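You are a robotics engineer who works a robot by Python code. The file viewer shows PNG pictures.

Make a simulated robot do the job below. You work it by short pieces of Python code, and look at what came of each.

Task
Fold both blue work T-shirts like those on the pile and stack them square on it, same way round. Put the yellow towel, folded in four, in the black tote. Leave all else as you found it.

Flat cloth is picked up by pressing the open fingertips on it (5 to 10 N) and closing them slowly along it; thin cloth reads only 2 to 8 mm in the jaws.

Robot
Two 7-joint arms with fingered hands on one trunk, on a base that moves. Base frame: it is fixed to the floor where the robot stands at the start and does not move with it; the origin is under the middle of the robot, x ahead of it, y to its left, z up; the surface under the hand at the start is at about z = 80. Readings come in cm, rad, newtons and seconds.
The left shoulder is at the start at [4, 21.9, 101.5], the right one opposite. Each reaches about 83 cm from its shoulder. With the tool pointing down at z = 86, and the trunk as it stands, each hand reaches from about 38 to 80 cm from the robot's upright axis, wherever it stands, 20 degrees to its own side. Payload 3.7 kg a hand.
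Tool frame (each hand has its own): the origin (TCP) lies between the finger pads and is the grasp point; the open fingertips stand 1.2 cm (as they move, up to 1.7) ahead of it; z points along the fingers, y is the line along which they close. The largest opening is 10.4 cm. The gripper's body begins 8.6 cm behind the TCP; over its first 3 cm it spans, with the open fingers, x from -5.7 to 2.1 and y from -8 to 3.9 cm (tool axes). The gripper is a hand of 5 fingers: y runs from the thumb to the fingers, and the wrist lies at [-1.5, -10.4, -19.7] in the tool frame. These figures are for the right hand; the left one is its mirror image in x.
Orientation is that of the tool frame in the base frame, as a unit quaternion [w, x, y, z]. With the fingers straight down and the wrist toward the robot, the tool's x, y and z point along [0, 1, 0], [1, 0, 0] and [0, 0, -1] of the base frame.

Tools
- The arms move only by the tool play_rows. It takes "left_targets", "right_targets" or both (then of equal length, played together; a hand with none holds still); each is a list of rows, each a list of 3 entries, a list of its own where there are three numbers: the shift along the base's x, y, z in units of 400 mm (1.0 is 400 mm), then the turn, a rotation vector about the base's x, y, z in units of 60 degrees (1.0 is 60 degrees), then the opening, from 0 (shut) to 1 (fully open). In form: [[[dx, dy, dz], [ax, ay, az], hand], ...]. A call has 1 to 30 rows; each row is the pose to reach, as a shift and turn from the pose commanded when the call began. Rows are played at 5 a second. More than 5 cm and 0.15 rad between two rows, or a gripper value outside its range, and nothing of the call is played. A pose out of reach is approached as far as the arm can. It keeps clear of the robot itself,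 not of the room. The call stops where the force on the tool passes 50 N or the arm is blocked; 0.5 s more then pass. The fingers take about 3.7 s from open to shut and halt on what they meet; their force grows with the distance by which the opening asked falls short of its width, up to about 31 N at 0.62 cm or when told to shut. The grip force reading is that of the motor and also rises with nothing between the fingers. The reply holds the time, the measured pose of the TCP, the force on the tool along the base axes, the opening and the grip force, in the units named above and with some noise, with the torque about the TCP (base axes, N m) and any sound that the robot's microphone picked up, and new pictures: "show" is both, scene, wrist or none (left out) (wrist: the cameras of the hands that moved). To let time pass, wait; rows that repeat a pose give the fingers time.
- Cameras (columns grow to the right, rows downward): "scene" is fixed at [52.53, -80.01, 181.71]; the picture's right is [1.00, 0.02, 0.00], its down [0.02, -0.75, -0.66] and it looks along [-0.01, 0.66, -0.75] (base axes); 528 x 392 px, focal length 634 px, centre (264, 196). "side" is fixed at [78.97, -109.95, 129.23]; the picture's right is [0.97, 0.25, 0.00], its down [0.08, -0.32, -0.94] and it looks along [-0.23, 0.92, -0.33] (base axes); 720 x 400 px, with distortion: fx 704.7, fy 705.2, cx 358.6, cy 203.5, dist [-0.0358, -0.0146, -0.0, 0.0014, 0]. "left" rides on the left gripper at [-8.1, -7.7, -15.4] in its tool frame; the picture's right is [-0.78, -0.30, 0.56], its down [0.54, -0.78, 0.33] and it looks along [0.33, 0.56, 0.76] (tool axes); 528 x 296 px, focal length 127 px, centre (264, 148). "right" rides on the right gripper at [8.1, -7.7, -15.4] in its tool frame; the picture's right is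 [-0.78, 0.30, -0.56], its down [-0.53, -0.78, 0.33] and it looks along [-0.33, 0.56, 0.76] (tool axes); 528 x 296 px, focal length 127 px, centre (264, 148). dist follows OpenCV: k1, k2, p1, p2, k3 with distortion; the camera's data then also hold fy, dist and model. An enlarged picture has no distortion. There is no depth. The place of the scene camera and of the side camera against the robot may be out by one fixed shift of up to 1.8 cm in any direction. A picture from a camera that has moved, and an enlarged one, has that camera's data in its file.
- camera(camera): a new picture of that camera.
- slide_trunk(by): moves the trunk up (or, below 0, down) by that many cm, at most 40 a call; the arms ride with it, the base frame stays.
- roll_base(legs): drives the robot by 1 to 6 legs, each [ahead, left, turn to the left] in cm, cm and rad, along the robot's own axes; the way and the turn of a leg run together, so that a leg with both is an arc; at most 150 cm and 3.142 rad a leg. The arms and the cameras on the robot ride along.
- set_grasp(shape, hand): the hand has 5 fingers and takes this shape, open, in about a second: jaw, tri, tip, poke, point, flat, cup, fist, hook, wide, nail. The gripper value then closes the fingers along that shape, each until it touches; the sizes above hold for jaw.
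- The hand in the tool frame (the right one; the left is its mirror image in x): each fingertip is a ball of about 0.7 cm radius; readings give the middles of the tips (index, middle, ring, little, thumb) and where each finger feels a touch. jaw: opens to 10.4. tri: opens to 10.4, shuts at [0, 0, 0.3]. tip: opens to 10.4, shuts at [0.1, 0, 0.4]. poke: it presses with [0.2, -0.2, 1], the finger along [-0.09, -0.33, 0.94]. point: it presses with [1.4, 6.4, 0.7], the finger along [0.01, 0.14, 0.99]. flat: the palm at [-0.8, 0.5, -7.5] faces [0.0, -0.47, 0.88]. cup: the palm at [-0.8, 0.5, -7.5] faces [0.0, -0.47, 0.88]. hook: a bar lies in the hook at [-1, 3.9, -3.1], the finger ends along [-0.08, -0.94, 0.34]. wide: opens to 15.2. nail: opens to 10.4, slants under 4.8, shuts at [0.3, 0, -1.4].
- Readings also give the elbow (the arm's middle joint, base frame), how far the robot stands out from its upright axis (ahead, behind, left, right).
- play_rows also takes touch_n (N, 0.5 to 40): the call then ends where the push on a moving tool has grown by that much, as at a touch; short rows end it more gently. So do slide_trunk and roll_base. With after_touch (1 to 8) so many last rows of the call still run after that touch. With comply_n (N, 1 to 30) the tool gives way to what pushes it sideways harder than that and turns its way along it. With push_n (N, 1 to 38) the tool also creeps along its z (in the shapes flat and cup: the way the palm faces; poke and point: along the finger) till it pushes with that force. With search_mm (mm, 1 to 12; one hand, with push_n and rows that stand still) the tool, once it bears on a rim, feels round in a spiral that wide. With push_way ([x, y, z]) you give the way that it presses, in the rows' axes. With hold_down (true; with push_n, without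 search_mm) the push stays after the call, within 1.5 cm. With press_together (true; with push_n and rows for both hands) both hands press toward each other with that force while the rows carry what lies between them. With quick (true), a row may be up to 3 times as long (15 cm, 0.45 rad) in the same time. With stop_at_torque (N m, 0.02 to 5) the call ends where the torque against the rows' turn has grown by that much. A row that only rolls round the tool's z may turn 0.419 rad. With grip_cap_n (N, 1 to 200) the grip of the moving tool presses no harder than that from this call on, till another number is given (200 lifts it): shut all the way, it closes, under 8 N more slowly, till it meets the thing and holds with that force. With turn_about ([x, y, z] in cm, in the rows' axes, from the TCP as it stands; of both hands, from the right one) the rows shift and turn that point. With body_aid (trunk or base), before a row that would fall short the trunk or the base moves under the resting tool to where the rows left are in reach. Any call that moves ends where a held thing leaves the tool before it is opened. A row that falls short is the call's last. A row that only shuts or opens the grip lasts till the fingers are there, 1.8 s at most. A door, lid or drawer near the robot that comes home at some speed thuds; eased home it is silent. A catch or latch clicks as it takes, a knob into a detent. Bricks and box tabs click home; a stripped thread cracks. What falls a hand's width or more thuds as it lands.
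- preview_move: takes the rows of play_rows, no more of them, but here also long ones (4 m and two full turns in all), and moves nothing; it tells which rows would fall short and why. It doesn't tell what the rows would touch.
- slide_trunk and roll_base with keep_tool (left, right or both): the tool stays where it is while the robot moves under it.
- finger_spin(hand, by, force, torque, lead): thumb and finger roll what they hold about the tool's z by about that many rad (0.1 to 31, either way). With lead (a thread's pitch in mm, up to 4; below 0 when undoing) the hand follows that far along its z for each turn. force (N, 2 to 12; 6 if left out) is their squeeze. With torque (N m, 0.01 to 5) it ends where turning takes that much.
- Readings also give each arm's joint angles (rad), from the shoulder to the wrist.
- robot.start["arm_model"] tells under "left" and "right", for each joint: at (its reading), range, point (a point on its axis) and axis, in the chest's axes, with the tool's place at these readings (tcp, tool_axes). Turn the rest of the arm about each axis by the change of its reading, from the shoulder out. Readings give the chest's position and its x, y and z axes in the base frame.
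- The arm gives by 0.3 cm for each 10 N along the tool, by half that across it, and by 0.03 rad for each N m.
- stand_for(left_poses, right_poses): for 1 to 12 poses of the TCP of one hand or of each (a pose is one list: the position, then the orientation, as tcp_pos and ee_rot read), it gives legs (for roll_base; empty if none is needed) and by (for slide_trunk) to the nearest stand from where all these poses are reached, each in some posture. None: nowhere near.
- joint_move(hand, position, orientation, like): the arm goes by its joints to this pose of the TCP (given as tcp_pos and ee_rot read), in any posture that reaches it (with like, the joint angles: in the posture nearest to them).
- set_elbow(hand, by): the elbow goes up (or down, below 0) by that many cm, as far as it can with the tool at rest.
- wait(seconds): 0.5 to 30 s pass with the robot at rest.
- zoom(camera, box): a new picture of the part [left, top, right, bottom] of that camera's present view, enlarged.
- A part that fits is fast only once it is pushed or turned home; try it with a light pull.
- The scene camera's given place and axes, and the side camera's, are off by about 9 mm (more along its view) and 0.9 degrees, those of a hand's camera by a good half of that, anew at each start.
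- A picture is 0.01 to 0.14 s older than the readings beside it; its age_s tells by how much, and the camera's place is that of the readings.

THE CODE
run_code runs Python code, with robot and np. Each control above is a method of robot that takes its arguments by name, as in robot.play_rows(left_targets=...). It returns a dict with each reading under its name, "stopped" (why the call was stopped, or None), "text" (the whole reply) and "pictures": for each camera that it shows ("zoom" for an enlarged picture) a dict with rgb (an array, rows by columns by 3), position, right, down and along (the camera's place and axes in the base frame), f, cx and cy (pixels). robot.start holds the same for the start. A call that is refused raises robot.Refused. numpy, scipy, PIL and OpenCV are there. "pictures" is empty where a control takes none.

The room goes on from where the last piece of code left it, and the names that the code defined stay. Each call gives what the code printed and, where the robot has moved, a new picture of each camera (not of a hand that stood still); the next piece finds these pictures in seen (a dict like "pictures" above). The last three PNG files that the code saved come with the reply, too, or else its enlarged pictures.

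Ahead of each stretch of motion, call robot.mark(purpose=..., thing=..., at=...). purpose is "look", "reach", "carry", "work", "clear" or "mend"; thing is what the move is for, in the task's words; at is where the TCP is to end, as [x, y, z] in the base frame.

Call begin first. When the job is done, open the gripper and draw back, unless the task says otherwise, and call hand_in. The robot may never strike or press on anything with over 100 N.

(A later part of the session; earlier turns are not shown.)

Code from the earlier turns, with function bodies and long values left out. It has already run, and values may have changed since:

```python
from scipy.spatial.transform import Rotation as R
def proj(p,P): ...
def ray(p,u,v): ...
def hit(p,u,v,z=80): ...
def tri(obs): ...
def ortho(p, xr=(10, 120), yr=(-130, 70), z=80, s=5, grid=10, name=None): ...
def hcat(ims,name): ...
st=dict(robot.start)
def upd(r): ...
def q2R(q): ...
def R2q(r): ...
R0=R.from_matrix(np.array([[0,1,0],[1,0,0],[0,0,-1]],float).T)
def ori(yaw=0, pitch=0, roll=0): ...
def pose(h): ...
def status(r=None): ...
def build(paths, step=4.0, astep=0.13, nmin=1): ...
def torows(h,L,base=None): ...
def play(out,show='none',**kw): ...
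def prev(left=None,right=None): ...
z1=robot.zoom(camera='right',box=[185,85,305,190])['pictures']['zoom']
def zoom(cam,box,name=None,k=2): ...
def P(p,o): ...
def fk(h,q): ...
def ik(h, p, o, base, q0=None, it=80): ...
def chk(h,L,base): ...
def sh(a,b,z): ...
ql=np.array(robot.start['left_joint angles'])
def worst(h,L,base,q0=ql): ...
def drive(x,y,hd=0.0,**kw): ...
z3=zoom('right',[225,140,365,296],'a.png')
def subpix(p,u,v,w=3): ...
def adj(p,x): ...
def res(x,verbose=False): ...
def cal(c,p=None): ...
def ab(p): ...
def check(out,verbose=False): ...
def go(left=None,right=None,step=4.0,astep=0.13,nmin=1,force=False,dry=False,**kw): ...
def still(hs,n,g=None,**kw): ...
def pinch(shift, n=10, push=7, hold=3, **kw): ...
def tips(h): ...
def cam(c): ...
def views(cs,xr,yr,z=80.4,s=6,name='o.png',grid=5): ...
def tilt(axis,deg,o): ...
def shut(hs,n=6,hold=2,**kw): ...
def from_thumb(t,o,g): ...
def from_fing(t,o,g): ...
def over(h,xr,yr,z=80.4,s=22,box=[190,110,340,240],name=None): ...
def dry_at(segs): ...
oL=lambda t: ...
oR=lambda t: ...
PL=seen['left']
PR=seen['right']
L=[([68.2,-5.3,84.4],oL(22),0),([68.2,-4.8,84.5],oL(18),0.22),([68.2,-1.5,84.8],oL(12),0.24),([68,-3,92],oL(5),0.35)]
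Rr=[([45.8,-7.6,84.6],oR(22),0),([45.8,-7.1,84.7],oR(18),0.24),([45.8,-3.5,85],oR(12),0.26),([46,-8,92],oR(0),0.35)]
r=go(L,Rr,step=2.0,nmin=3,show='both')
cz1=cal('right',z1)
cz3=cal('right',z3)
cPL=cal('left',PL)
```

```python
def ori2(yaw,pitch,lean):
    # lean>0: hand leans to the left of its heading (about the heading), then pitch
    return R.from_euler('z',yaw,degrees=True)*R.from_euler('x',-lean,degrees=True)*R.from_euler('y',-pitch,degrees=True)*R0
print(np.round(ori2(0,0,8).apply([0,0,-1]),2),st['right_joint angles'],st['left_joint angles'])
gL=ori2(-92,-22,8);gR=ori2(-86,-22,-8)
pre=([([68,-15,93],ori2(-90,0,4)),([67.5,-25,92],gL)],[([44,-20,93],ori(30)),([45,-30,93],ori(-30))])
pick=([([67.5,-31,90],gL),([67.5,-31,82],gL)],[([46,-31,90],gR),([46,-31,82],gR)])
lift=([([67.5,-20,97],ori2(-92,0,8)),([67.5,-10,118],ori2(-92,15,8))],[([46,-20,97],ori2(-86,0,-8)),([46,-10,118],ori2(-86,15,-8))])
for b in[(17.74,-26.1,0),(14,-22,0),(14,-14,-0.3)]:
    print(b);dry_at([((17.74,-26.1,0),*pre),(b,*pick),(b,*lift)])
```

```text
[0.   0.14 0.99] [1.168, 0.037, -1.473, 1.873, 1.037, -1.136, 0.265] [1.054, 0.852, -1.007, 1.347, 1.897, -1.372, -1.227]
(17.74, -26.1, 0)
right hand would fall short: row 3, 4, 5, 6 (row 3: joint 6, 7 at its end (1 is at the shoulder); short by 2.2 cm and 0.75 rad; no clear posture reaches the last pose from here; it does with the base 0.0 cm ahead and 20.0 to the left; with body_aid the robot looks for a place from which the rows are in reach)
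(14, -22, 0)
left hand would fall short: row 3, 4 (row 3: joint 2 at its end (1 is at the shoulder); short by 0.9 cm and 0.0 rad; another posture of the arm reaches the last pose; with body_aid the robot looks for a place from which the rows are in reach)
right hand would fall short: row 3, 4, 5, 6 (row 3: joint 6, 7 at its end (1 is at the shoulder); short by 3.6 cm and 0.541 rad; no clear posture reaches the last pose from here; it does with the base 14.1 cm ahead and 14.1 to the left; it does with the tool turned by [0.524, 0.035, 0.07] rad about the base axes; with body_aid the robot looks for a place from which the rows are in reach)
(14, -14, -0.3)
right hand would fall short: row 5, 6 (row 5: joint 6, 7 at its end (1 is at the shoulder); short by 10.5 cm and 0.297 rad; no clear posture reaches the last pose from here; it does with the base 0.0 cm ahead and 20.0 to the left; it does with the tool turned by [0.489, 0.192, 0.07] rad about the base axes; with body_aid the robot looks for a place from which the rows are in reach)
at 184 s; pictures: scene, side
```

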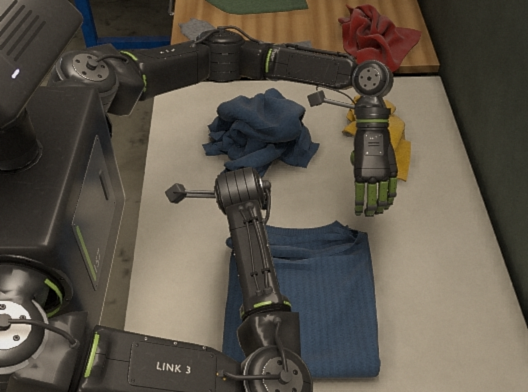

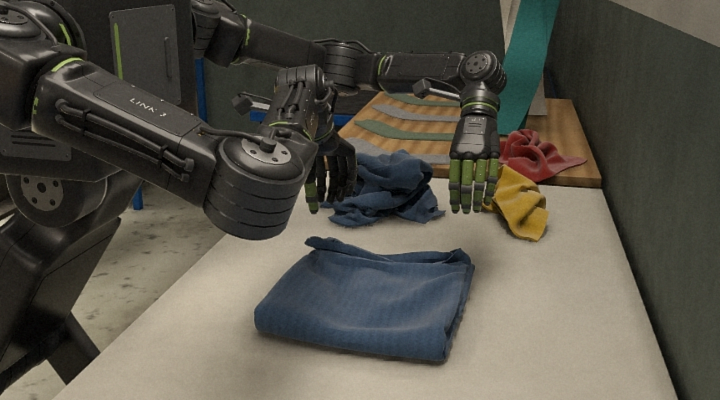

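```python
TL=[([67.5,-31,82],gL),([67.5,-24,92],ori2(-92,-10,8)),([67.5,-14,104],ori2(-92,5,8)),([67.5,-10,120],ori2(-92,25,8))]
TR=[([46,-31,82],gR),([46,-24,92],ori2(-86,-10,-8)),([46,-14,104],ori2(-86,5,-8)),([46,-10,120],ori2(-86,25,-8))]
out=[]
for hd in(-0.5,-0.8,-1.1):
  for bx in(14,20,26):
    for by in(-12,-2,8):
        a=worst('left',TL,(bx,by,hd,119.5));b=worst('right',TR,(bx,by,hd,119.5))
        if a[0]<0.5 and b[0]<0.5: print(hd,bx,by,a[1],b[1])
```

```text
-0.8 26 8 0.37 0.06
-1.1 26 8 0.21 0.11
at 184 s; pictures: none, as the robot has not moved
```

```python
def chk(h,L,base,q=ql):
    for p,o in L:
        q,e,a,el,mg=ik(h,p,o,base,q)
        print(h[0],np.round(p,0),'err %.1f %.2f'%(e,a),'margin %.2f'%mg,'q',np.round(q,2),'elbow',np.round(el))
for b in[(20,-2,-0.8,119.5),(16,-8,-0.6,119.5)]:
    print(b);chk('left',TL,b);chk('right',TR,b)
```

```text
(20, -2, -0.8, 119.5)
l [ 68. -31.  82.] err 0.0 0.00 margin 0.74 q [ 1.1   0.44 -1.21  1.09  1.32 -1.27 -0.23] elbow [ 65.  -0. 107.]
l [ 68. -24.  92.] err 0.0 0.00 margin 0.81 q [ 1.13  0.86 -1.16  1.65  1.47 -1.2  -0.07] elbow [ 69.  12. 111.]
l [ 68. -14. 104.] err 0.0 0.00 margin 0.50 q [ 1.05  1.35 -0.88  2.01  1.8  -1.07 -0.17] elbow [ 66.  26. 116.]
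l [ 68. -10. 120.] err 0.0 0.00 margin 0.49 q [ 1.29  1.62 -0.82  2.02  2.26 -0.99 -0.31] elbow [ 61.  32. 121.]
r [ 46 -31  82] err 0.0 0.00 margin 0.43 q [ 1.1   0.4  -1.58  1.9   0.8  -1.58  2.23] elbow [ 18. -47. 106.]
r [ 46 -24  92] err 0.0 0.00 margin 0.26 q [ 1.6   0.07 -1.83  2.06  1.16 -1.71  2.74] elbow [ 29. -43. 120.]
r [ 46 -14 104] err 1.3 0.04 margin 0.02 q [ 2.35 -0.38 -1.76  1.91  1.84 -1.58  2.91] elbow [ 31. -25. 140.]
r [ 46 -10 120] err 4.5 0.13 margin 0.02 q [ 2.85 -0.38 -1.58  1.57  2.08 -1.91  2.57] elbow [ 22. -17. 147.]
(16, -8, -0.6, 119.5)
l [ 68. -31.  82.] err 0.0 0.00 margin 0.67 q [ 1.15  0.27 -1.24  0.87  1.37 -1.3  -0.47] elbow [ 59.  -3. 108.]
l [ 68. -24.  92.] err 0.0 0.00 margin 0.76 q [ 1.19  0.71 -1.2   1.45  1.56 -1.25 -0.33] elbow [ 62.  10. 111.]
l [ 68. -14. 104.] err 0.0 0.00 margin 0.74 q [ 1.13  1.13 -0.91  1.77  1.85 -1.24 -0.4 ] elbow [ 59.  23. 114.]
l [ 68. -10. 120.] err 0.0 0.00 margin 0.65 q [ 0.99  1.18 -0.33  1.75  2.06 -1.35 -0.36] elbow [ 58.  25. 114.]
r [ 46 -31  82] err 0.0 0.00 margin 0.33 q [ 1.05  0.39 -1.55  1.93  0.79 -1.68  2.44] elbow [ 23. -52. 105.]
r [ 46 -24  92] err 0.0 0.00 margin 0.07 q [ 1.61  0.01 -1.83  1.99  1.26 -1.74  2.93] elbow [ 34. -45. 120.]
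r [ 46 -14 104] err 3.4 0.10 margin 0.02 q [ 2.26 -0.38 -1.78  1.71  1.89 -1.71  2.96] elbow [ 33. -30. 137.]
r [ 46 -10 120] err 9.1 0.27 margin 0.02 q [ 2.8  -0.38 -1.68  1.33  2.14 -1.99  2.56] elbow [ 22. -23. 147.]
at 184 s; pictures: none, as the robot has not moved
```

```python
def pair(c,yaw,pitch,w=10.75,lean=8,toe=3):
    # c: middle between the hands; yaw: heading of the fingers
    n=np.array([-np.sin(np.radians(yaw)),np.cos(np.radians(yaw)),0]);c=np.array(c,float)
    return (c+w*n,ori2(yaw-toe,pitch,lean)),(c-w*n,ori2(yaw+toe,pitch,-lean))
def pairs(W,**kw):
    P=[pair(*w[:3],**kw) for w in W]
    g=lambda w:w[3] if len(w)>3 else None
    return [(*p[0],g(w)) for p,w in zip(P,W)],[(*p[1],g(w)) for p,w in zip(P,W)]
W=[([56.7,-31,82],-89,-22),([56.5,-29,92],-85,-15),([55,-29,104],-70,0),([54,-32,116],-50,15),([54,-36,124],-35,25)]
TL,TR=pairs(W);TL=[t[:2] for t in TL];TR=[t[:2] for t in TR]
for hd in(-0.4,-0.6,-0.8):
  for bx in(12,17):
    for by in(-18,-10,-2):
        a=worst('left',TL,(bx,by,hd,119.5));b=worst('right',TR,(bx,by,hd,119.5))
        print(hd,bx,by,[float(v) for v in a+b])
```

```text
-0.4 12 -18 [0.0, 0.38, 0.0, 0.08]
-0.4 12 -10 [1.9, 0.27, 0.0, 0.21]
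-0.4 12 -2 [125.3, 0.02, 0.0, 0.24]
-0.4 17 -18 [0.0, 0.25, 0.9, 0.02]
-0.4 17 -10 [0.0, 0.39, 0.0, 0.05]
-0.4 17 -2 [3.6, 0.13, 0.0, 0.08]
-0.6 12 -18 [0.0, 0.24, 0.0, 0.23]
-0.6 12 -10 [0.0, 0.39, 0.0, 0.32]
-0.6 12 -2 [2.7, 0.27, 0.0, 0.39]
-0.6 17 -18 [0.0, 0.12, 0.0, 0.09]
-0.6 17 -10 [0.0, 0.28, 0.0, 0.18]
-0.6 17 -2 [0.0, 0.4, 0.0, 0.23]
-0.8 12 -18 [0.0, 0.13, 0.0, 0.16]
-0.8 12 -10 [0.0, 0.25, 0.0, 0.37]
-0.8 12 -2 [0.0, 0.45, 0.0, 0.44]
-0.8 17 -18 [0.3, 0.02, 0.0, 0.21]
-0.8 17 -10 [0.0, 0.15, 0.0, 0.32]
-0.8 17 -2 [0.0, 0.34, 0.0, 0.38]
at 184 s; pictures: none, as the robot has not moved
```

```python
robot.mark(purpose='reach',thing='folded blue T-shirt, its fold edge',at=[67.5,-31,82])
r=drive(12.5,-11,-0.6);status(r)
L,Rr=pairs([([56.7,-31.3,89],-89,-22,0.45)])
L=[([68,-26,92],ori2(-105,-8,4),0.4)]+L;Rr=[([44,-24,92],ori(-25),0.4)]+Rr
r=go(L,Rr,step=3.0,astep=0.14,show='both');status(r)
print(np.round(tips('left'),1),np.round(tips('right'),1))
```

```text
left [ 67.  -20.2  92. ] yaw/roll/pitch [-124.   -0.    5.] F [0.1, 0.2, -0.5] gap 3.6 gf 0.0 elb [57.0, 12.5, 109.39]
right [ 46.  -12.1  92. ] yaw/roll/pitch [54. -0. -0.] F [-0.1, -1.0, 0.1] gap 3.67 gf 0.1 elb [28.08, -47.4, 107.09]
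base [12.49, -11.26, -0.589] trunk [-43.1, 4.0] t 186.0
left [ 67.4 -30.9  89.2] yaw/roll/pitch [-92.  -8. -22.] F [1.2, 0.4, -0.7] gap 4.58 gf 0.2 elb [57.7, -2.91, 111.51]
right [ 45.9 -31.3  89. ] yaw/roll/pitch [-86.   8. -22.] F [0.5, -0.3, -0.3] gap 4.58 gf 0.0 elb [23.99, -53.01, 108.01]
base [12.48, -11.25, -0.589] trunk [-43.1, 4.0] t 190.1
[[ 66.4 -33.6  87.7]
 [ 68.2 -33.6  87.5]
 [ 69.9 -33.9  87.6]
 [ 71.5 -34.4  88.5]
 [ 67.6 -28.   90.1]] [[ 46.9 -34.   87.5]
 [ 45.2 -34.   87.3]
 [ 43.4 -34.4  87.5]
 [ 41.9 -35.1  88.3]
 [ 45.6 -28.4  89.9]]
at 190 s; pictures: scene, right, left, side
```

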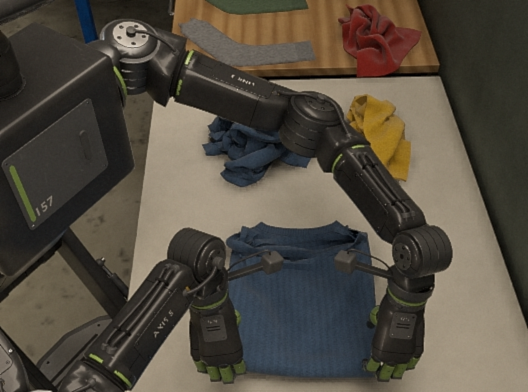

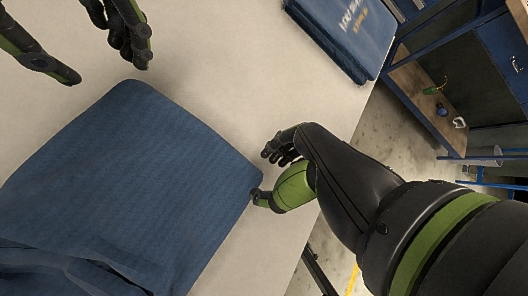

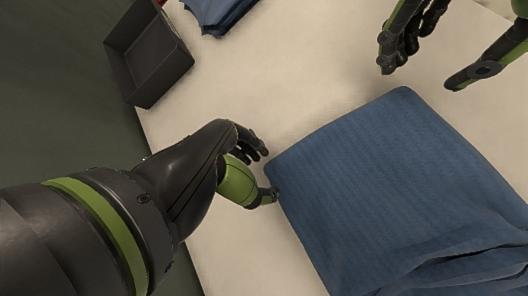

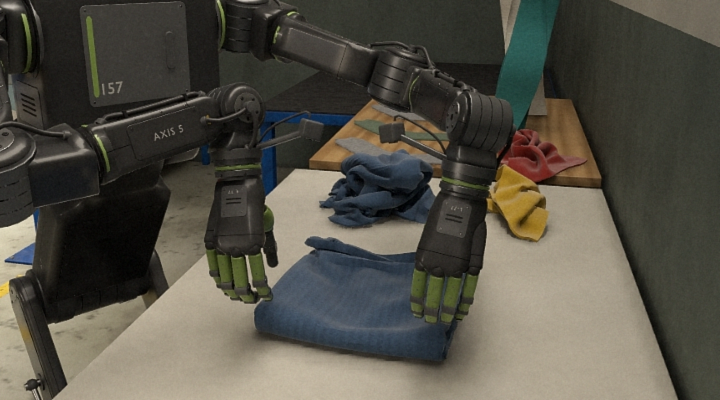

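```python
hcat([ortho(cal(k),xr=(38,76),yr=(-42,-18),z=82.3,s=15,grid=2) for k in ['scene','left','right']],'o.png')
A=cal('left');B=cal('right')
print(tri([(A,264,167),(B,128,79)]),tri([(A,406,86),(B,263,178)]))
PP=cal('right',zoom('right',[275,0,400,90],'a.png'))
```

```text
(array([ 68.44059111, -31.94509523,  85.36169443]), [0.4778191031759163, 0.47781910317591236]) (array([ 44.38284328, -31.09789087,  84.78701354]), [0.26626814653979775, 0.266268146539782])
at 190 s; pictures: o.png, a.png
```

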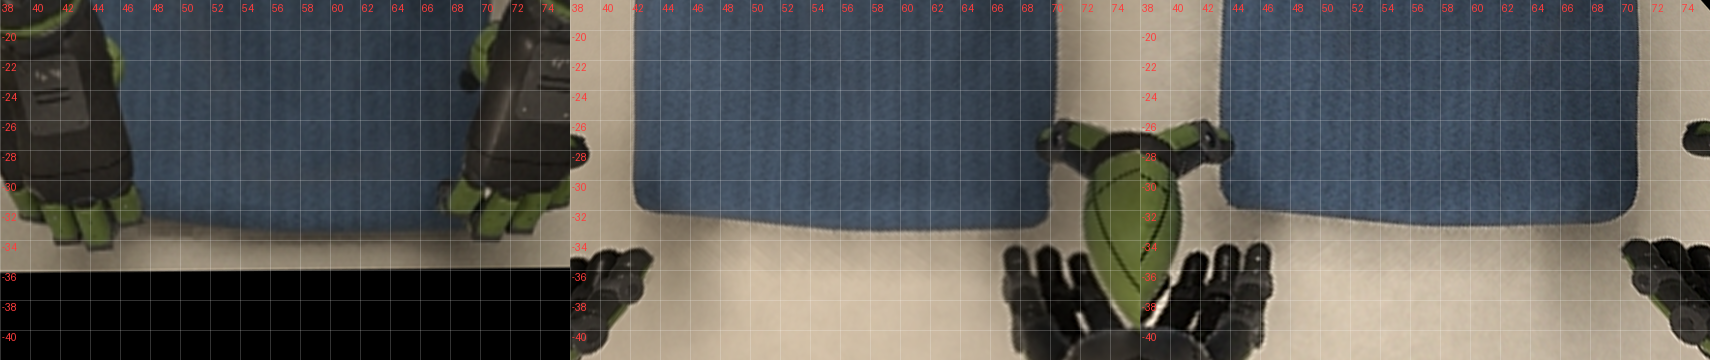

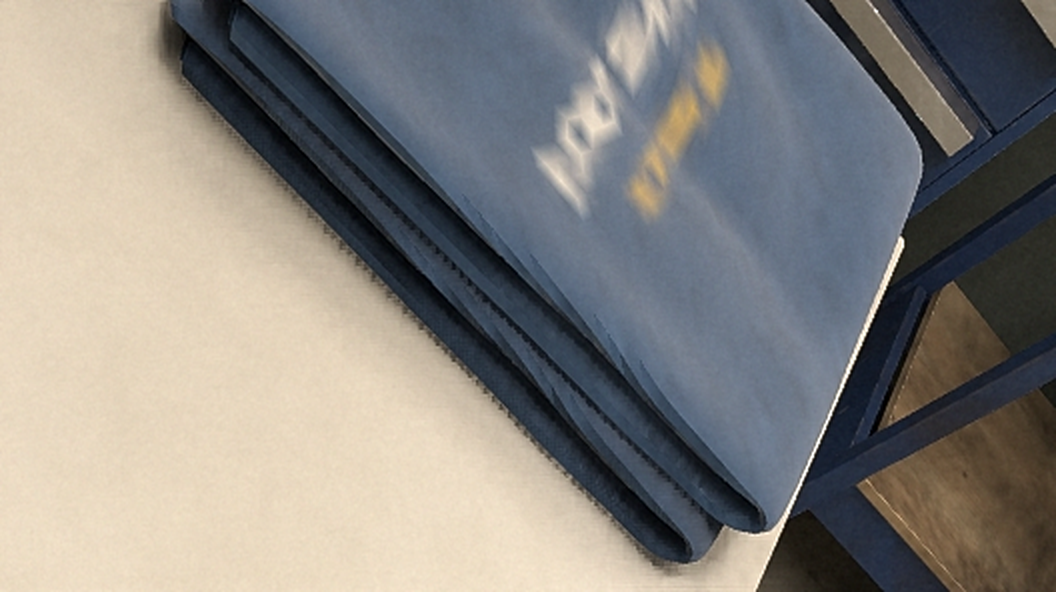

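```python
gL=ori2(-93,-22,8);gR=ori2(-88,-22,-8)
def scoop(x,y,o):
    return [(from_fing([x,y,84],o,0.47),o,0.47),(from_fing([x,y,81.05],o,0.47),o,0.47),(from_fing([x,y+1.4,81.0],o,0.36),o,0.36),(from_fing([x,y+2.6,81.0],o,0.12),o,0.12),(from_fing([x,y+2.6,81.0],o,0.1),o,0)]
L=scoop(66.2,-34.2,gL);Rr=scoop(46.7,-33.4,gR)
r=go(L[:2],Rr[:2],step=1.2,grip_cap_n=13);status(r)
print(np.round(tips('left'),1),np.round(tips('right'),1))
r=go(L[2:],Rr[2:],step=0.5,nmin=4,show='both');status(r)
print(st['left_fingertips'],st['right_fingertips'])
zoom('side',[230,200,510,380],'b.png');zoom('left',[220,70,440,250],'a.png')
```

```text
left [ 66.6 -31.5  82.5] yaw/roll/pitch [-93.  -8. -22.] F [1.4, 0.5, -0.6] gap 4.72 gf 0.0 elb [56.4, -4.1, 108.41]
right [ 46.4 -30.6  82.7] yaw/roll/pitch [-88.   8. -22.] F [-0.1, -0.6, 0.3] gap 4.76 gf 0.1 elb [23.31, -51.72, 104.81]
base [12.48, -11.25, -0.589] trunk [-43.1, 4.0] t 192.0
[[ 65.7 -34.2  81.1]
 [ 67.4 -34.2  80.8]
 [ 69.1 -34.6  80.9]
 [ 70.6 -35.2  81.8]
 [ 66.9 -28.5  83.5]] [[ 47.3 -33.3  81.2]
 [ 45.7 -33.4  81. ]
 [ 43.9 -33.7  81.1]
 [ 42.3 -34.4  81.8]
 [ 46.2 -27.6  83.5]]
left [ 66.3 -30.5  81.8] yaw/roll/pitch [-93.  -8. -22.] F [1.5, 0.0, 1.0] gap 1.29 gf 12.1 elb [56.61, -2.9, 108.3]
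right [ 46.6 -29.8  81.8] yaw/roll/pitch [-88.   8. -22.] F [0.1, -0.6, 2.2] gap 1.29 gf 13.0 elb [24.0, -50.8, 104.6]
base [12.48, -11.25, -0.589] trunk [-43.1, 4.0] t 195.1
[[-0.54, 1.19, 0.31], [1.16, 1.14, 0.22], [2.78, 0.89, -0.01], [4.33, 1.01, -1.16], [-0.17, -0.79, 0.09]] [[0.51, 1.32, 0.28], [-1.12, 1.19, 0.33], [-2.83, 0.98, 0.05], [-4.31, 1.11, -1.16], [0.11, -0.82, 0.15]]
at 195 s; pictures: scene, right, left, side, b.png, a.png
```

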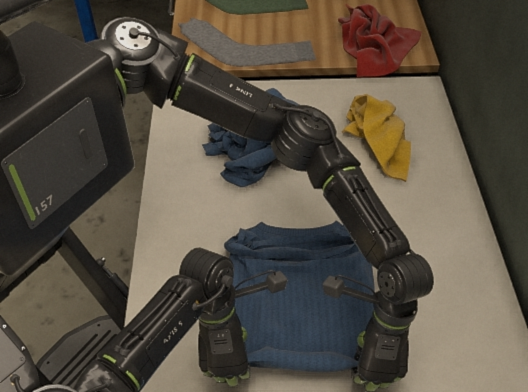

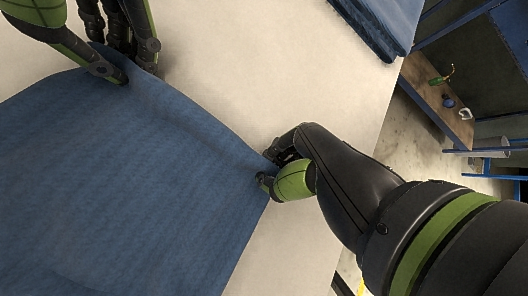

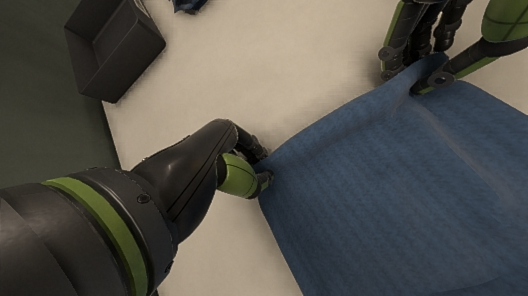

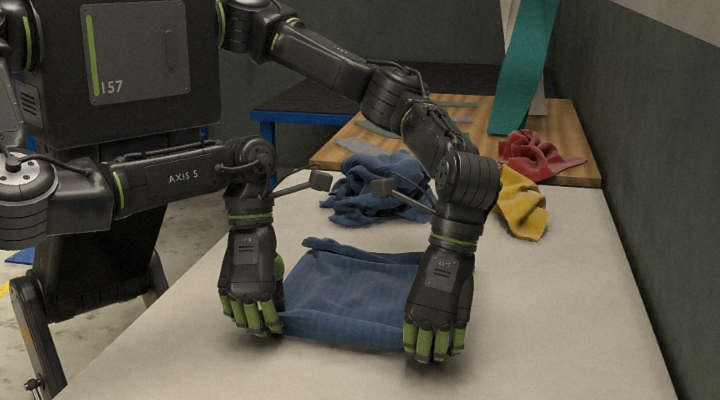

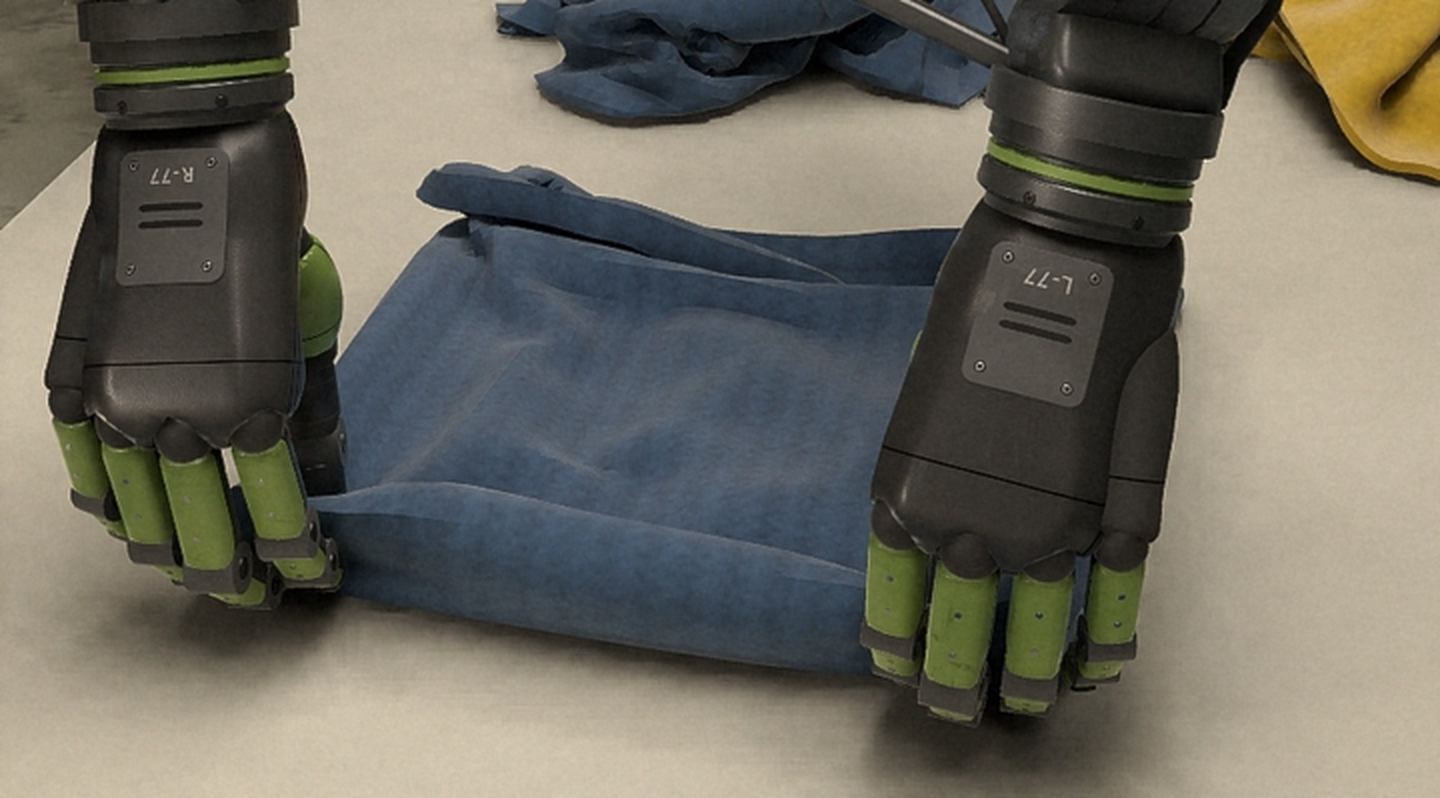

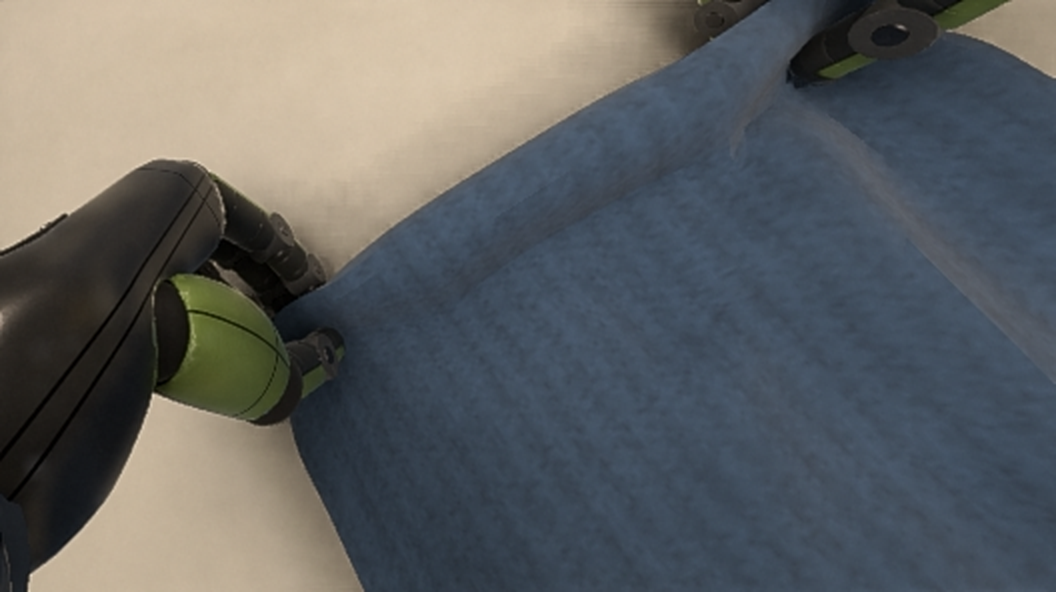

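```python
robot.mark(purpose='carry',thing='folded blue T-shirt to the pile',at=[33,-74,86])
W=[([56.5,-29.7,85],-89,-20,0),([56.3,-27.5,93],-86,-13,0),([55,-27,104],-72,0,0),([54,-30,115],-52,12,0),([54,-34,122],-34,20,0)]
L,Rr=pairs(W,w=10.1)
r=go(L,Rr,step=2.0,astep=0.08,show='both');status(r)
zoom('side',[230,30,520,380],'b.png',k=2)
```

```text
left [ 59.6 -25.6 122. ] yaw/roll/pitch [-37.  -8.  20.] F [-0.4, -0.3, -0.7] gap 1.01 gf 12.2 elb [58.9, 10.8, 122.71]
right [ 48.4 -42.4 122. ] yaw/roll/pitch [-31.   8.  20.] F [0.1, -0.1, -0.3] gap 0.98 gf 13.1 elb [12.5, -58.49, 133.77]
base [12.48, -11.25, -0.589] trunk [-43.1, 4.0] t 201.0
at 202 s; pictures: scene, right, left, side, b.png
```

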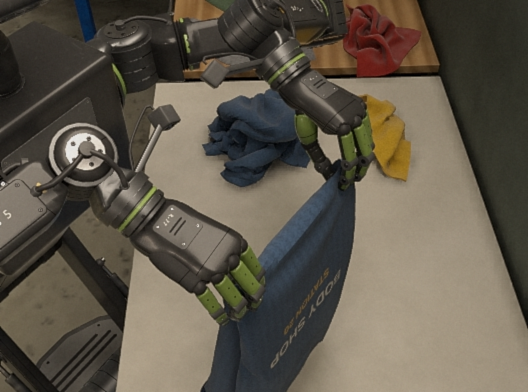

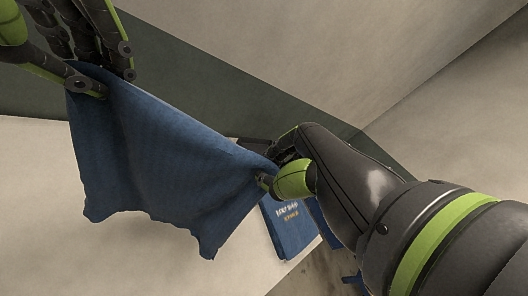

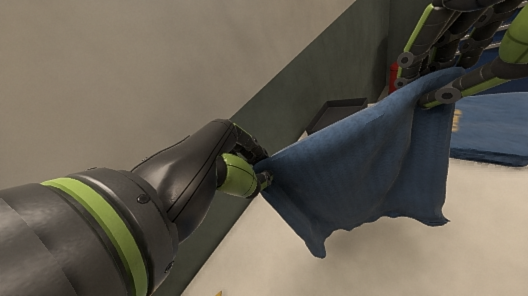

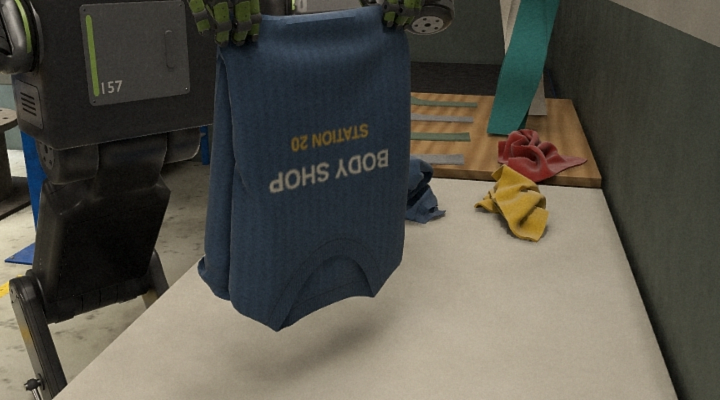

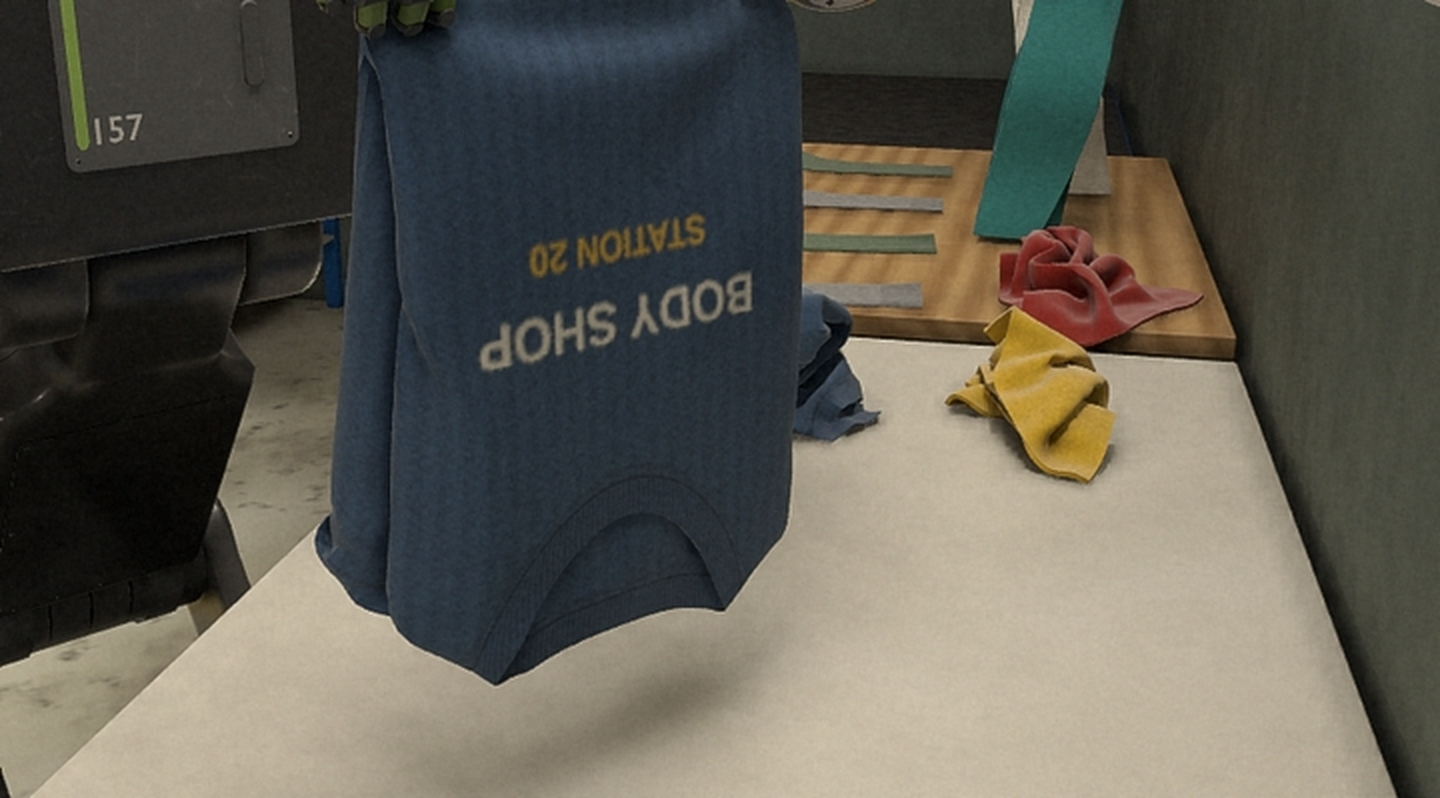

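```python
sdc=cal('side');A=cal('left');B=cal('right');scc=cal('scene')
c=(pose('left')[0]+pose('right')[0])/2;f=np.array([np.cos(np.radians(-34)),np.sin(np.radians(-34)),0]);n=np.array([-f[1],f[0],0])
rel=lambda X:np.round([(X-c)@f,(X-c)@n,X[2]-c[2]],1)
X1=tri([(A,320,257),(B,94,222)]);X2=tri([(A,440,226),(B,209,259),(sdc,202,268)]);print('hem corners',rel(X1[0]),X1[1],rel(X2[0]),X2[1])
X=tri([(scc,275,362),(sdc,275,186)]);print('P',rel(X[0]),X[1])
X=tri([(scc,338,275),(sdc,384,158)]);print('B',rel(X[0]),X[1])
for off in(2,4):
  for u,v in[(278,332),(375,298),(232,305),(402,265)]:
    d=ray(sdc,u,v);t=((c+off*f-sdc['position'])@f)/(d@f);print(off,rel(sdc['position']+t*d))
r=drive(-6,-86,0.05);status(r)
```

```text
hem corners [ -4.9  12.9 -31.4] [0.0052704424045944736, 0.005270442404586819] [ -6.  -12.3 -27.8] [0.41161063286347854, 0.33654800258300405, 0.31849098334238635]
P [  3.3  -8.  -16. ] [0.013387371112293602, 0.013387371112277793]
B [  3.3   8.2 -15.9] [0.0335893512799691, 0.03358935127996086]
2 [  2.   -7.5 -34.8]
2 [  2.    8.2 -35.5]
2 [  2.  -13.5 -29.1]
2 [  2.   13.2 -32.1]
4 [  4.   -8.8 -33.4]
4 [  4.    6.4 -34.1]
4 [  4.  -14.6 -27.9]
4 [  4.   11.2 -30.8]
left [ 40.4 -68.6 122. ] yaw/roll/pitch [-0. -8. 20.] F [-0.1, -0.6, -0.6] gap 0.88 gf 13.0 elb [17.91, -40.0, 122.6]
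right [ 41.4 -88.8 122. ] yaw/roll/pitch [ 6.  8. 20.] F [0.2, 0.0, -0.4] gap 0.94 gf 12.9 elb [22.29, -123.29, 133.91]
base [-6.03, -85.57, 0.046] trunk [-43.2, 4.0] t 206.9
at 207 s; pictures: scene, right, left, side
```

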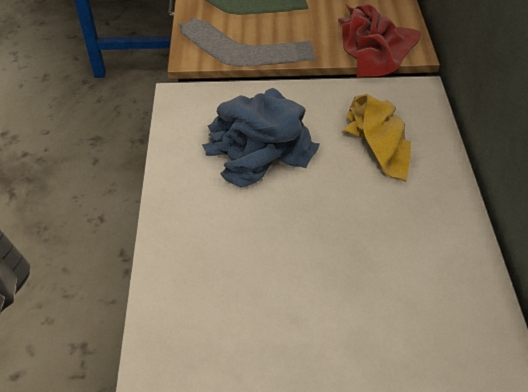

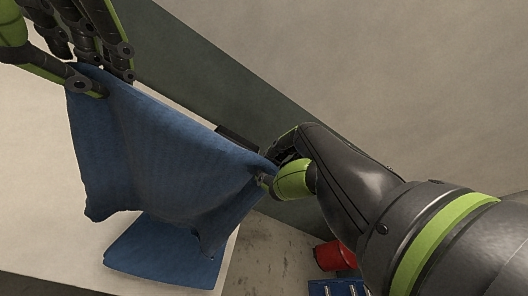

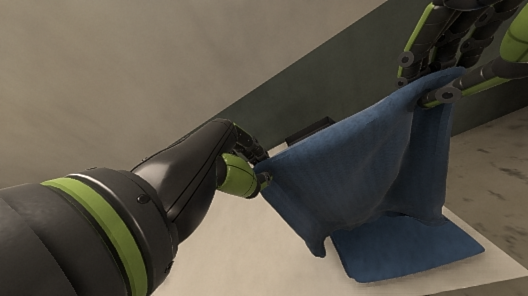

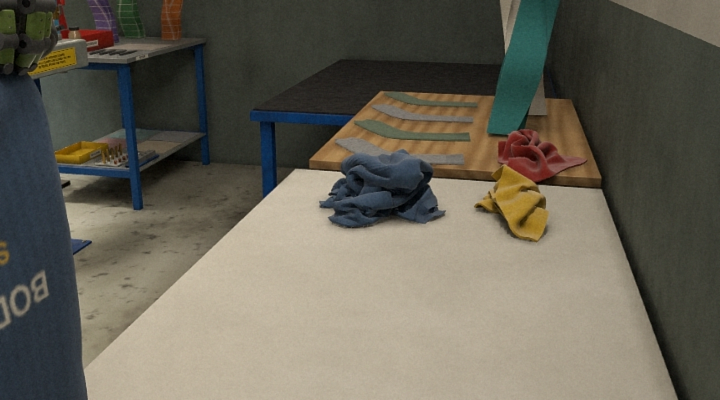

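```python
def onpile(x,z,pitch,g=0,dy=0): return ([x,-84.2+(x-31.2)*np.tan(np.radians(3.5))+dy,z],3.5,pitch,g)
W1=[onpile(55,122.5,22),onpile(67,122,25),onpile(67.3,114.5,25)]
W2=[onpile(61,113.3,27),onpile(53,109.3,30),onpile(45,102.5,35),onpile(38,94,40),onpile(34,88.5,45)]
go(*pairs(W1+W2,w=10.1),step=2.5,dry=True)
r=go(*pairs(W1,w=10.1),step=2.0,show='both');status(r)
```

```text
every row is in reach
left [ 66.6 -72.  114.5] yaw/roll/pitch [ 1. -8. 25.] F [-0.1, -0.4, -0.2] gap 0.88 gf 13.0 elb [26.29, -51.71, 119.09]
right [ 67.9 -92.2 114.5] yaw/roll/pitch [ 7.  8. 25.] F [0.3, -0.3, -0.3] gap 0.94 gf 13.1 elb [28.4, -117.19, 125.79]
base [-6.03, -85.57, 0.046] trunk [-43.2, 4.0] t 213.6
at 214 s; pictures: scene, right, left, side
```

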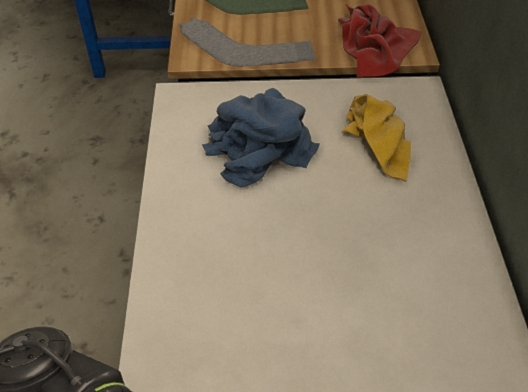

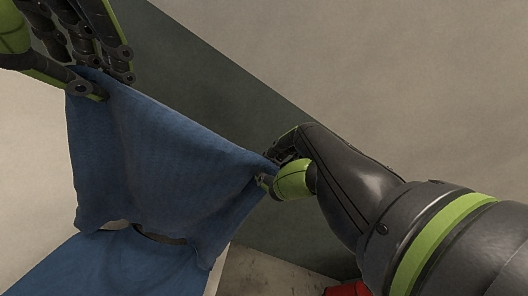

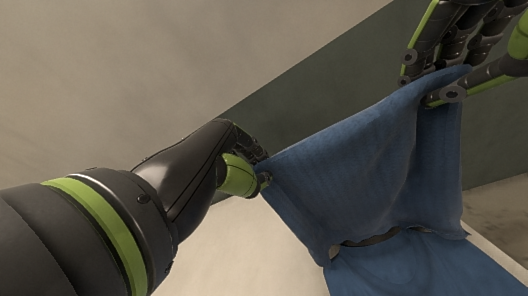

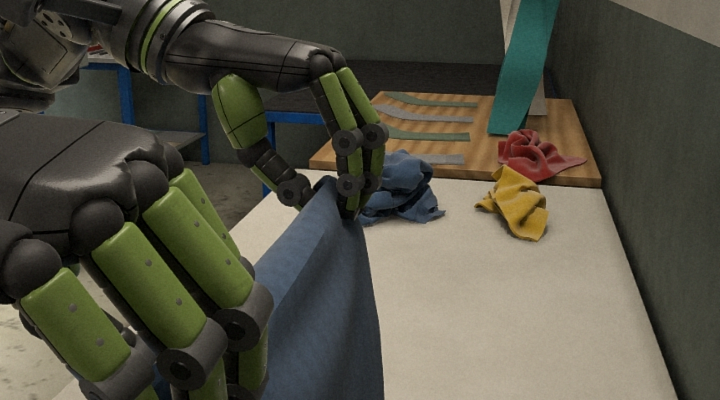

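```python
r=go(*pairs(W2,w=10.1),step=1.8,show='both');status(r)
A=cam('left');B=cam('right')
zoom('left',[230,60,528,296],'a.png');zoom('right',[0,30,300,296],'b.png')
```

```text
left [ 33.4 -73.9  88.6] yaw/roll/pitch [ 0. -8. 45.] F [0.5, 0.0, 1.2] gap 0.88 gf 12.8 elb [10.6, -42.61, 99.9]
right [ 34.5 -94.   88.6] yaw/roll/pitch [ 7.  8. 45.] F [0.8, -0.1, -0.2] gap 0.94 gf 13.3 elb [20.58, -125.51, 105.09]
base [-6.03, -85.57, 0.046] trunk [-43.2, 4.0] t 219.9
at 220 s; pictures: scene, right, left, side, a.png, b.png
```

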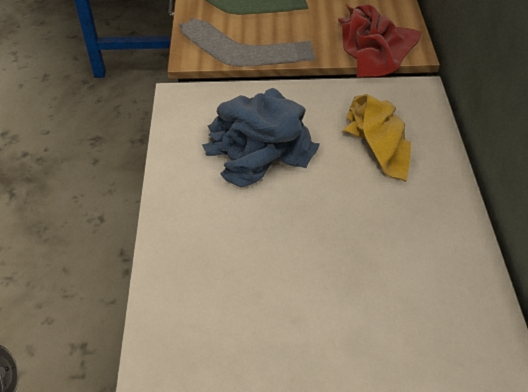

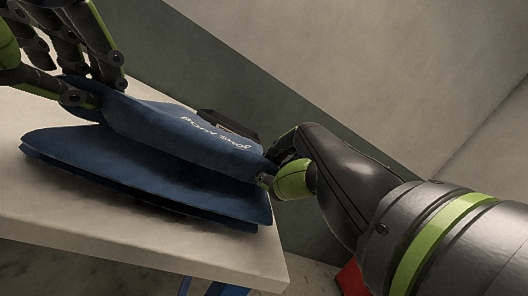

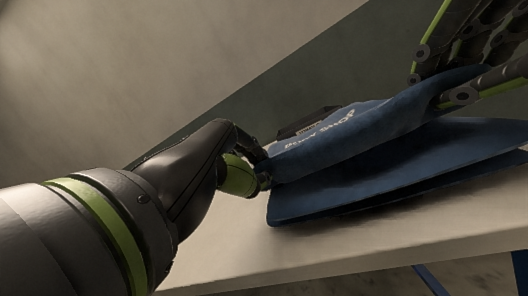

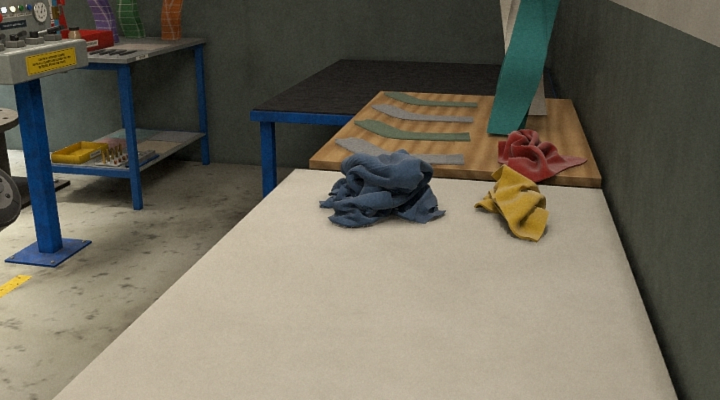

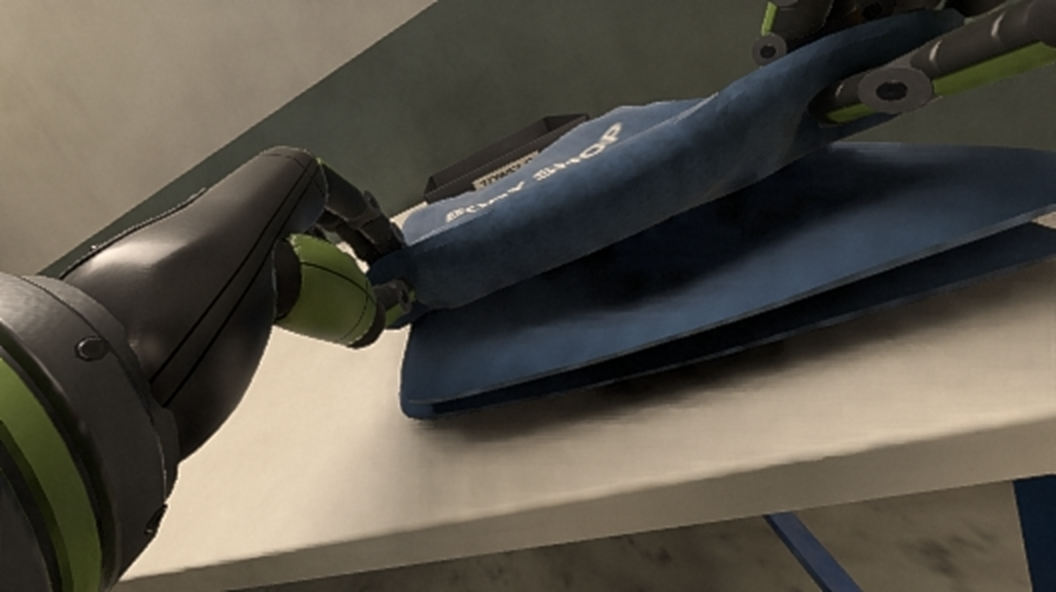

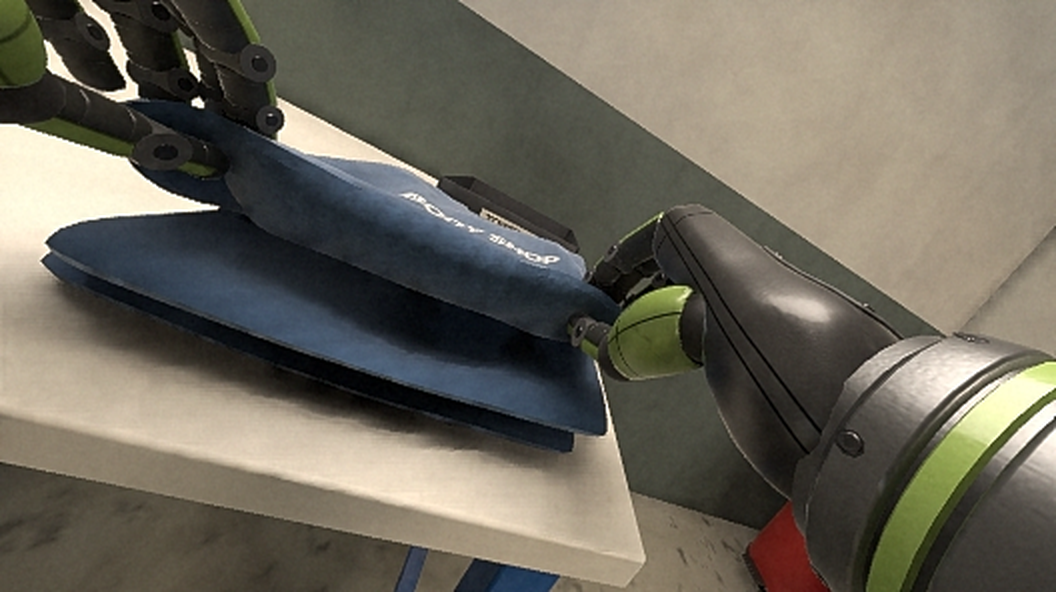

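```python
r=go(*pairs([onpile(32.4,86.0,45)],w=10.1),step=0.8);status(r)
robot.mark(purpose='clear',thing='folded blue T-shirt on the pile',at=[38,-72,104])
W=[onpile(32.6,86.6,45,0.2),onpile(27.5,87.3,42,0.26)]
r=go(*pairs(W,w=10.1),step=1.0,nmin=4);status(r)
L=[([30,-70,95],ori2(0,25,4),0.35),([42,-60,103],ori(-10,0),0.4)];Rr=[([31,-95,95],ori2(6,25,-4),0.35),([42,-98,103],ori(5,0),0.4)]
r=go(L,Rr,step=3.0,show='both');status(r)
ps=views(['left','right'],(22,100),(-108,-60),s=10,z=87,grid=2)
```

```text
left [ 31.8 -74.   86. ] yaw/roll/pitch [ 1. -8. 45.] F [0.5, -0.1, 2.1] gap 0.88 gf 13.0 elb [9.49, -43.21, 98.6]
right [ 33.1 -94.2  86. ] yaw/roll/pitch [ 7.  8. 45.] F [1.2, 0.2, 0.3] gap 0.94 gf 12.9 elb [18.79, -125.6, 102.8]
base [-6.03, -85.57, 0.046] trunk [-43.2, 4.0] t 221.8
left [ 26.8 -74.3  87.3] yaw/roll/pitch [ 1. -8. 42.] F [-0.1, 0.3, 0.9] gap 2.59 gf 0.0 elb [8.08, -42.91, 98.1]
right [ 28.1 -94.5  87.3] yaw/roll/pitch [ 6.  8. 42.] F [0.0, -0.2, 0.2] gap 2.52 gf 0.0 elb [16.0, -126.71, 101.1]
base [-6.03, -85.57, 0.046] trunk [-43.2, 4.0] t 224.8
left hand would fall short: row 2, 3, 4, 5, 6, 7, 8, 9, 10 (row 2: joint 4 at its end (1 is at the shoulder); short by 0.5 cm and 0.017 rad; another posture of the arm reaches the last pose; with body_aid the robot looks for a place from which the rows are in reach)
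right hand would fall short: row 2, 3, 4, 5, 6, 7, 8, 9, 10 (row 2: joint 4 at its end (1 is at the shoulder); short by 0.4 cm and 0.017 rad; another posture of the arm reaches the last pose; with body_aid the robot looks for a place from which the rows are in reach)
Traceback (most recent call last):
  File "code71", line 7, in <module>
    r=go(L,Rr,step=3.0,show='both');status(r)
  File "code14", line 13, in go
    if not check(out) and not force: raise RuntimeError('would fall short; not moved')
                                     ^^^^^^^^^^^^^^^^^^^^^^^^^^^^^^^^^^^^^^^^^^^^^^^^^
RuntimeError: would fall short; not moved
at 225 s; pictures: scene, right, left, side
```

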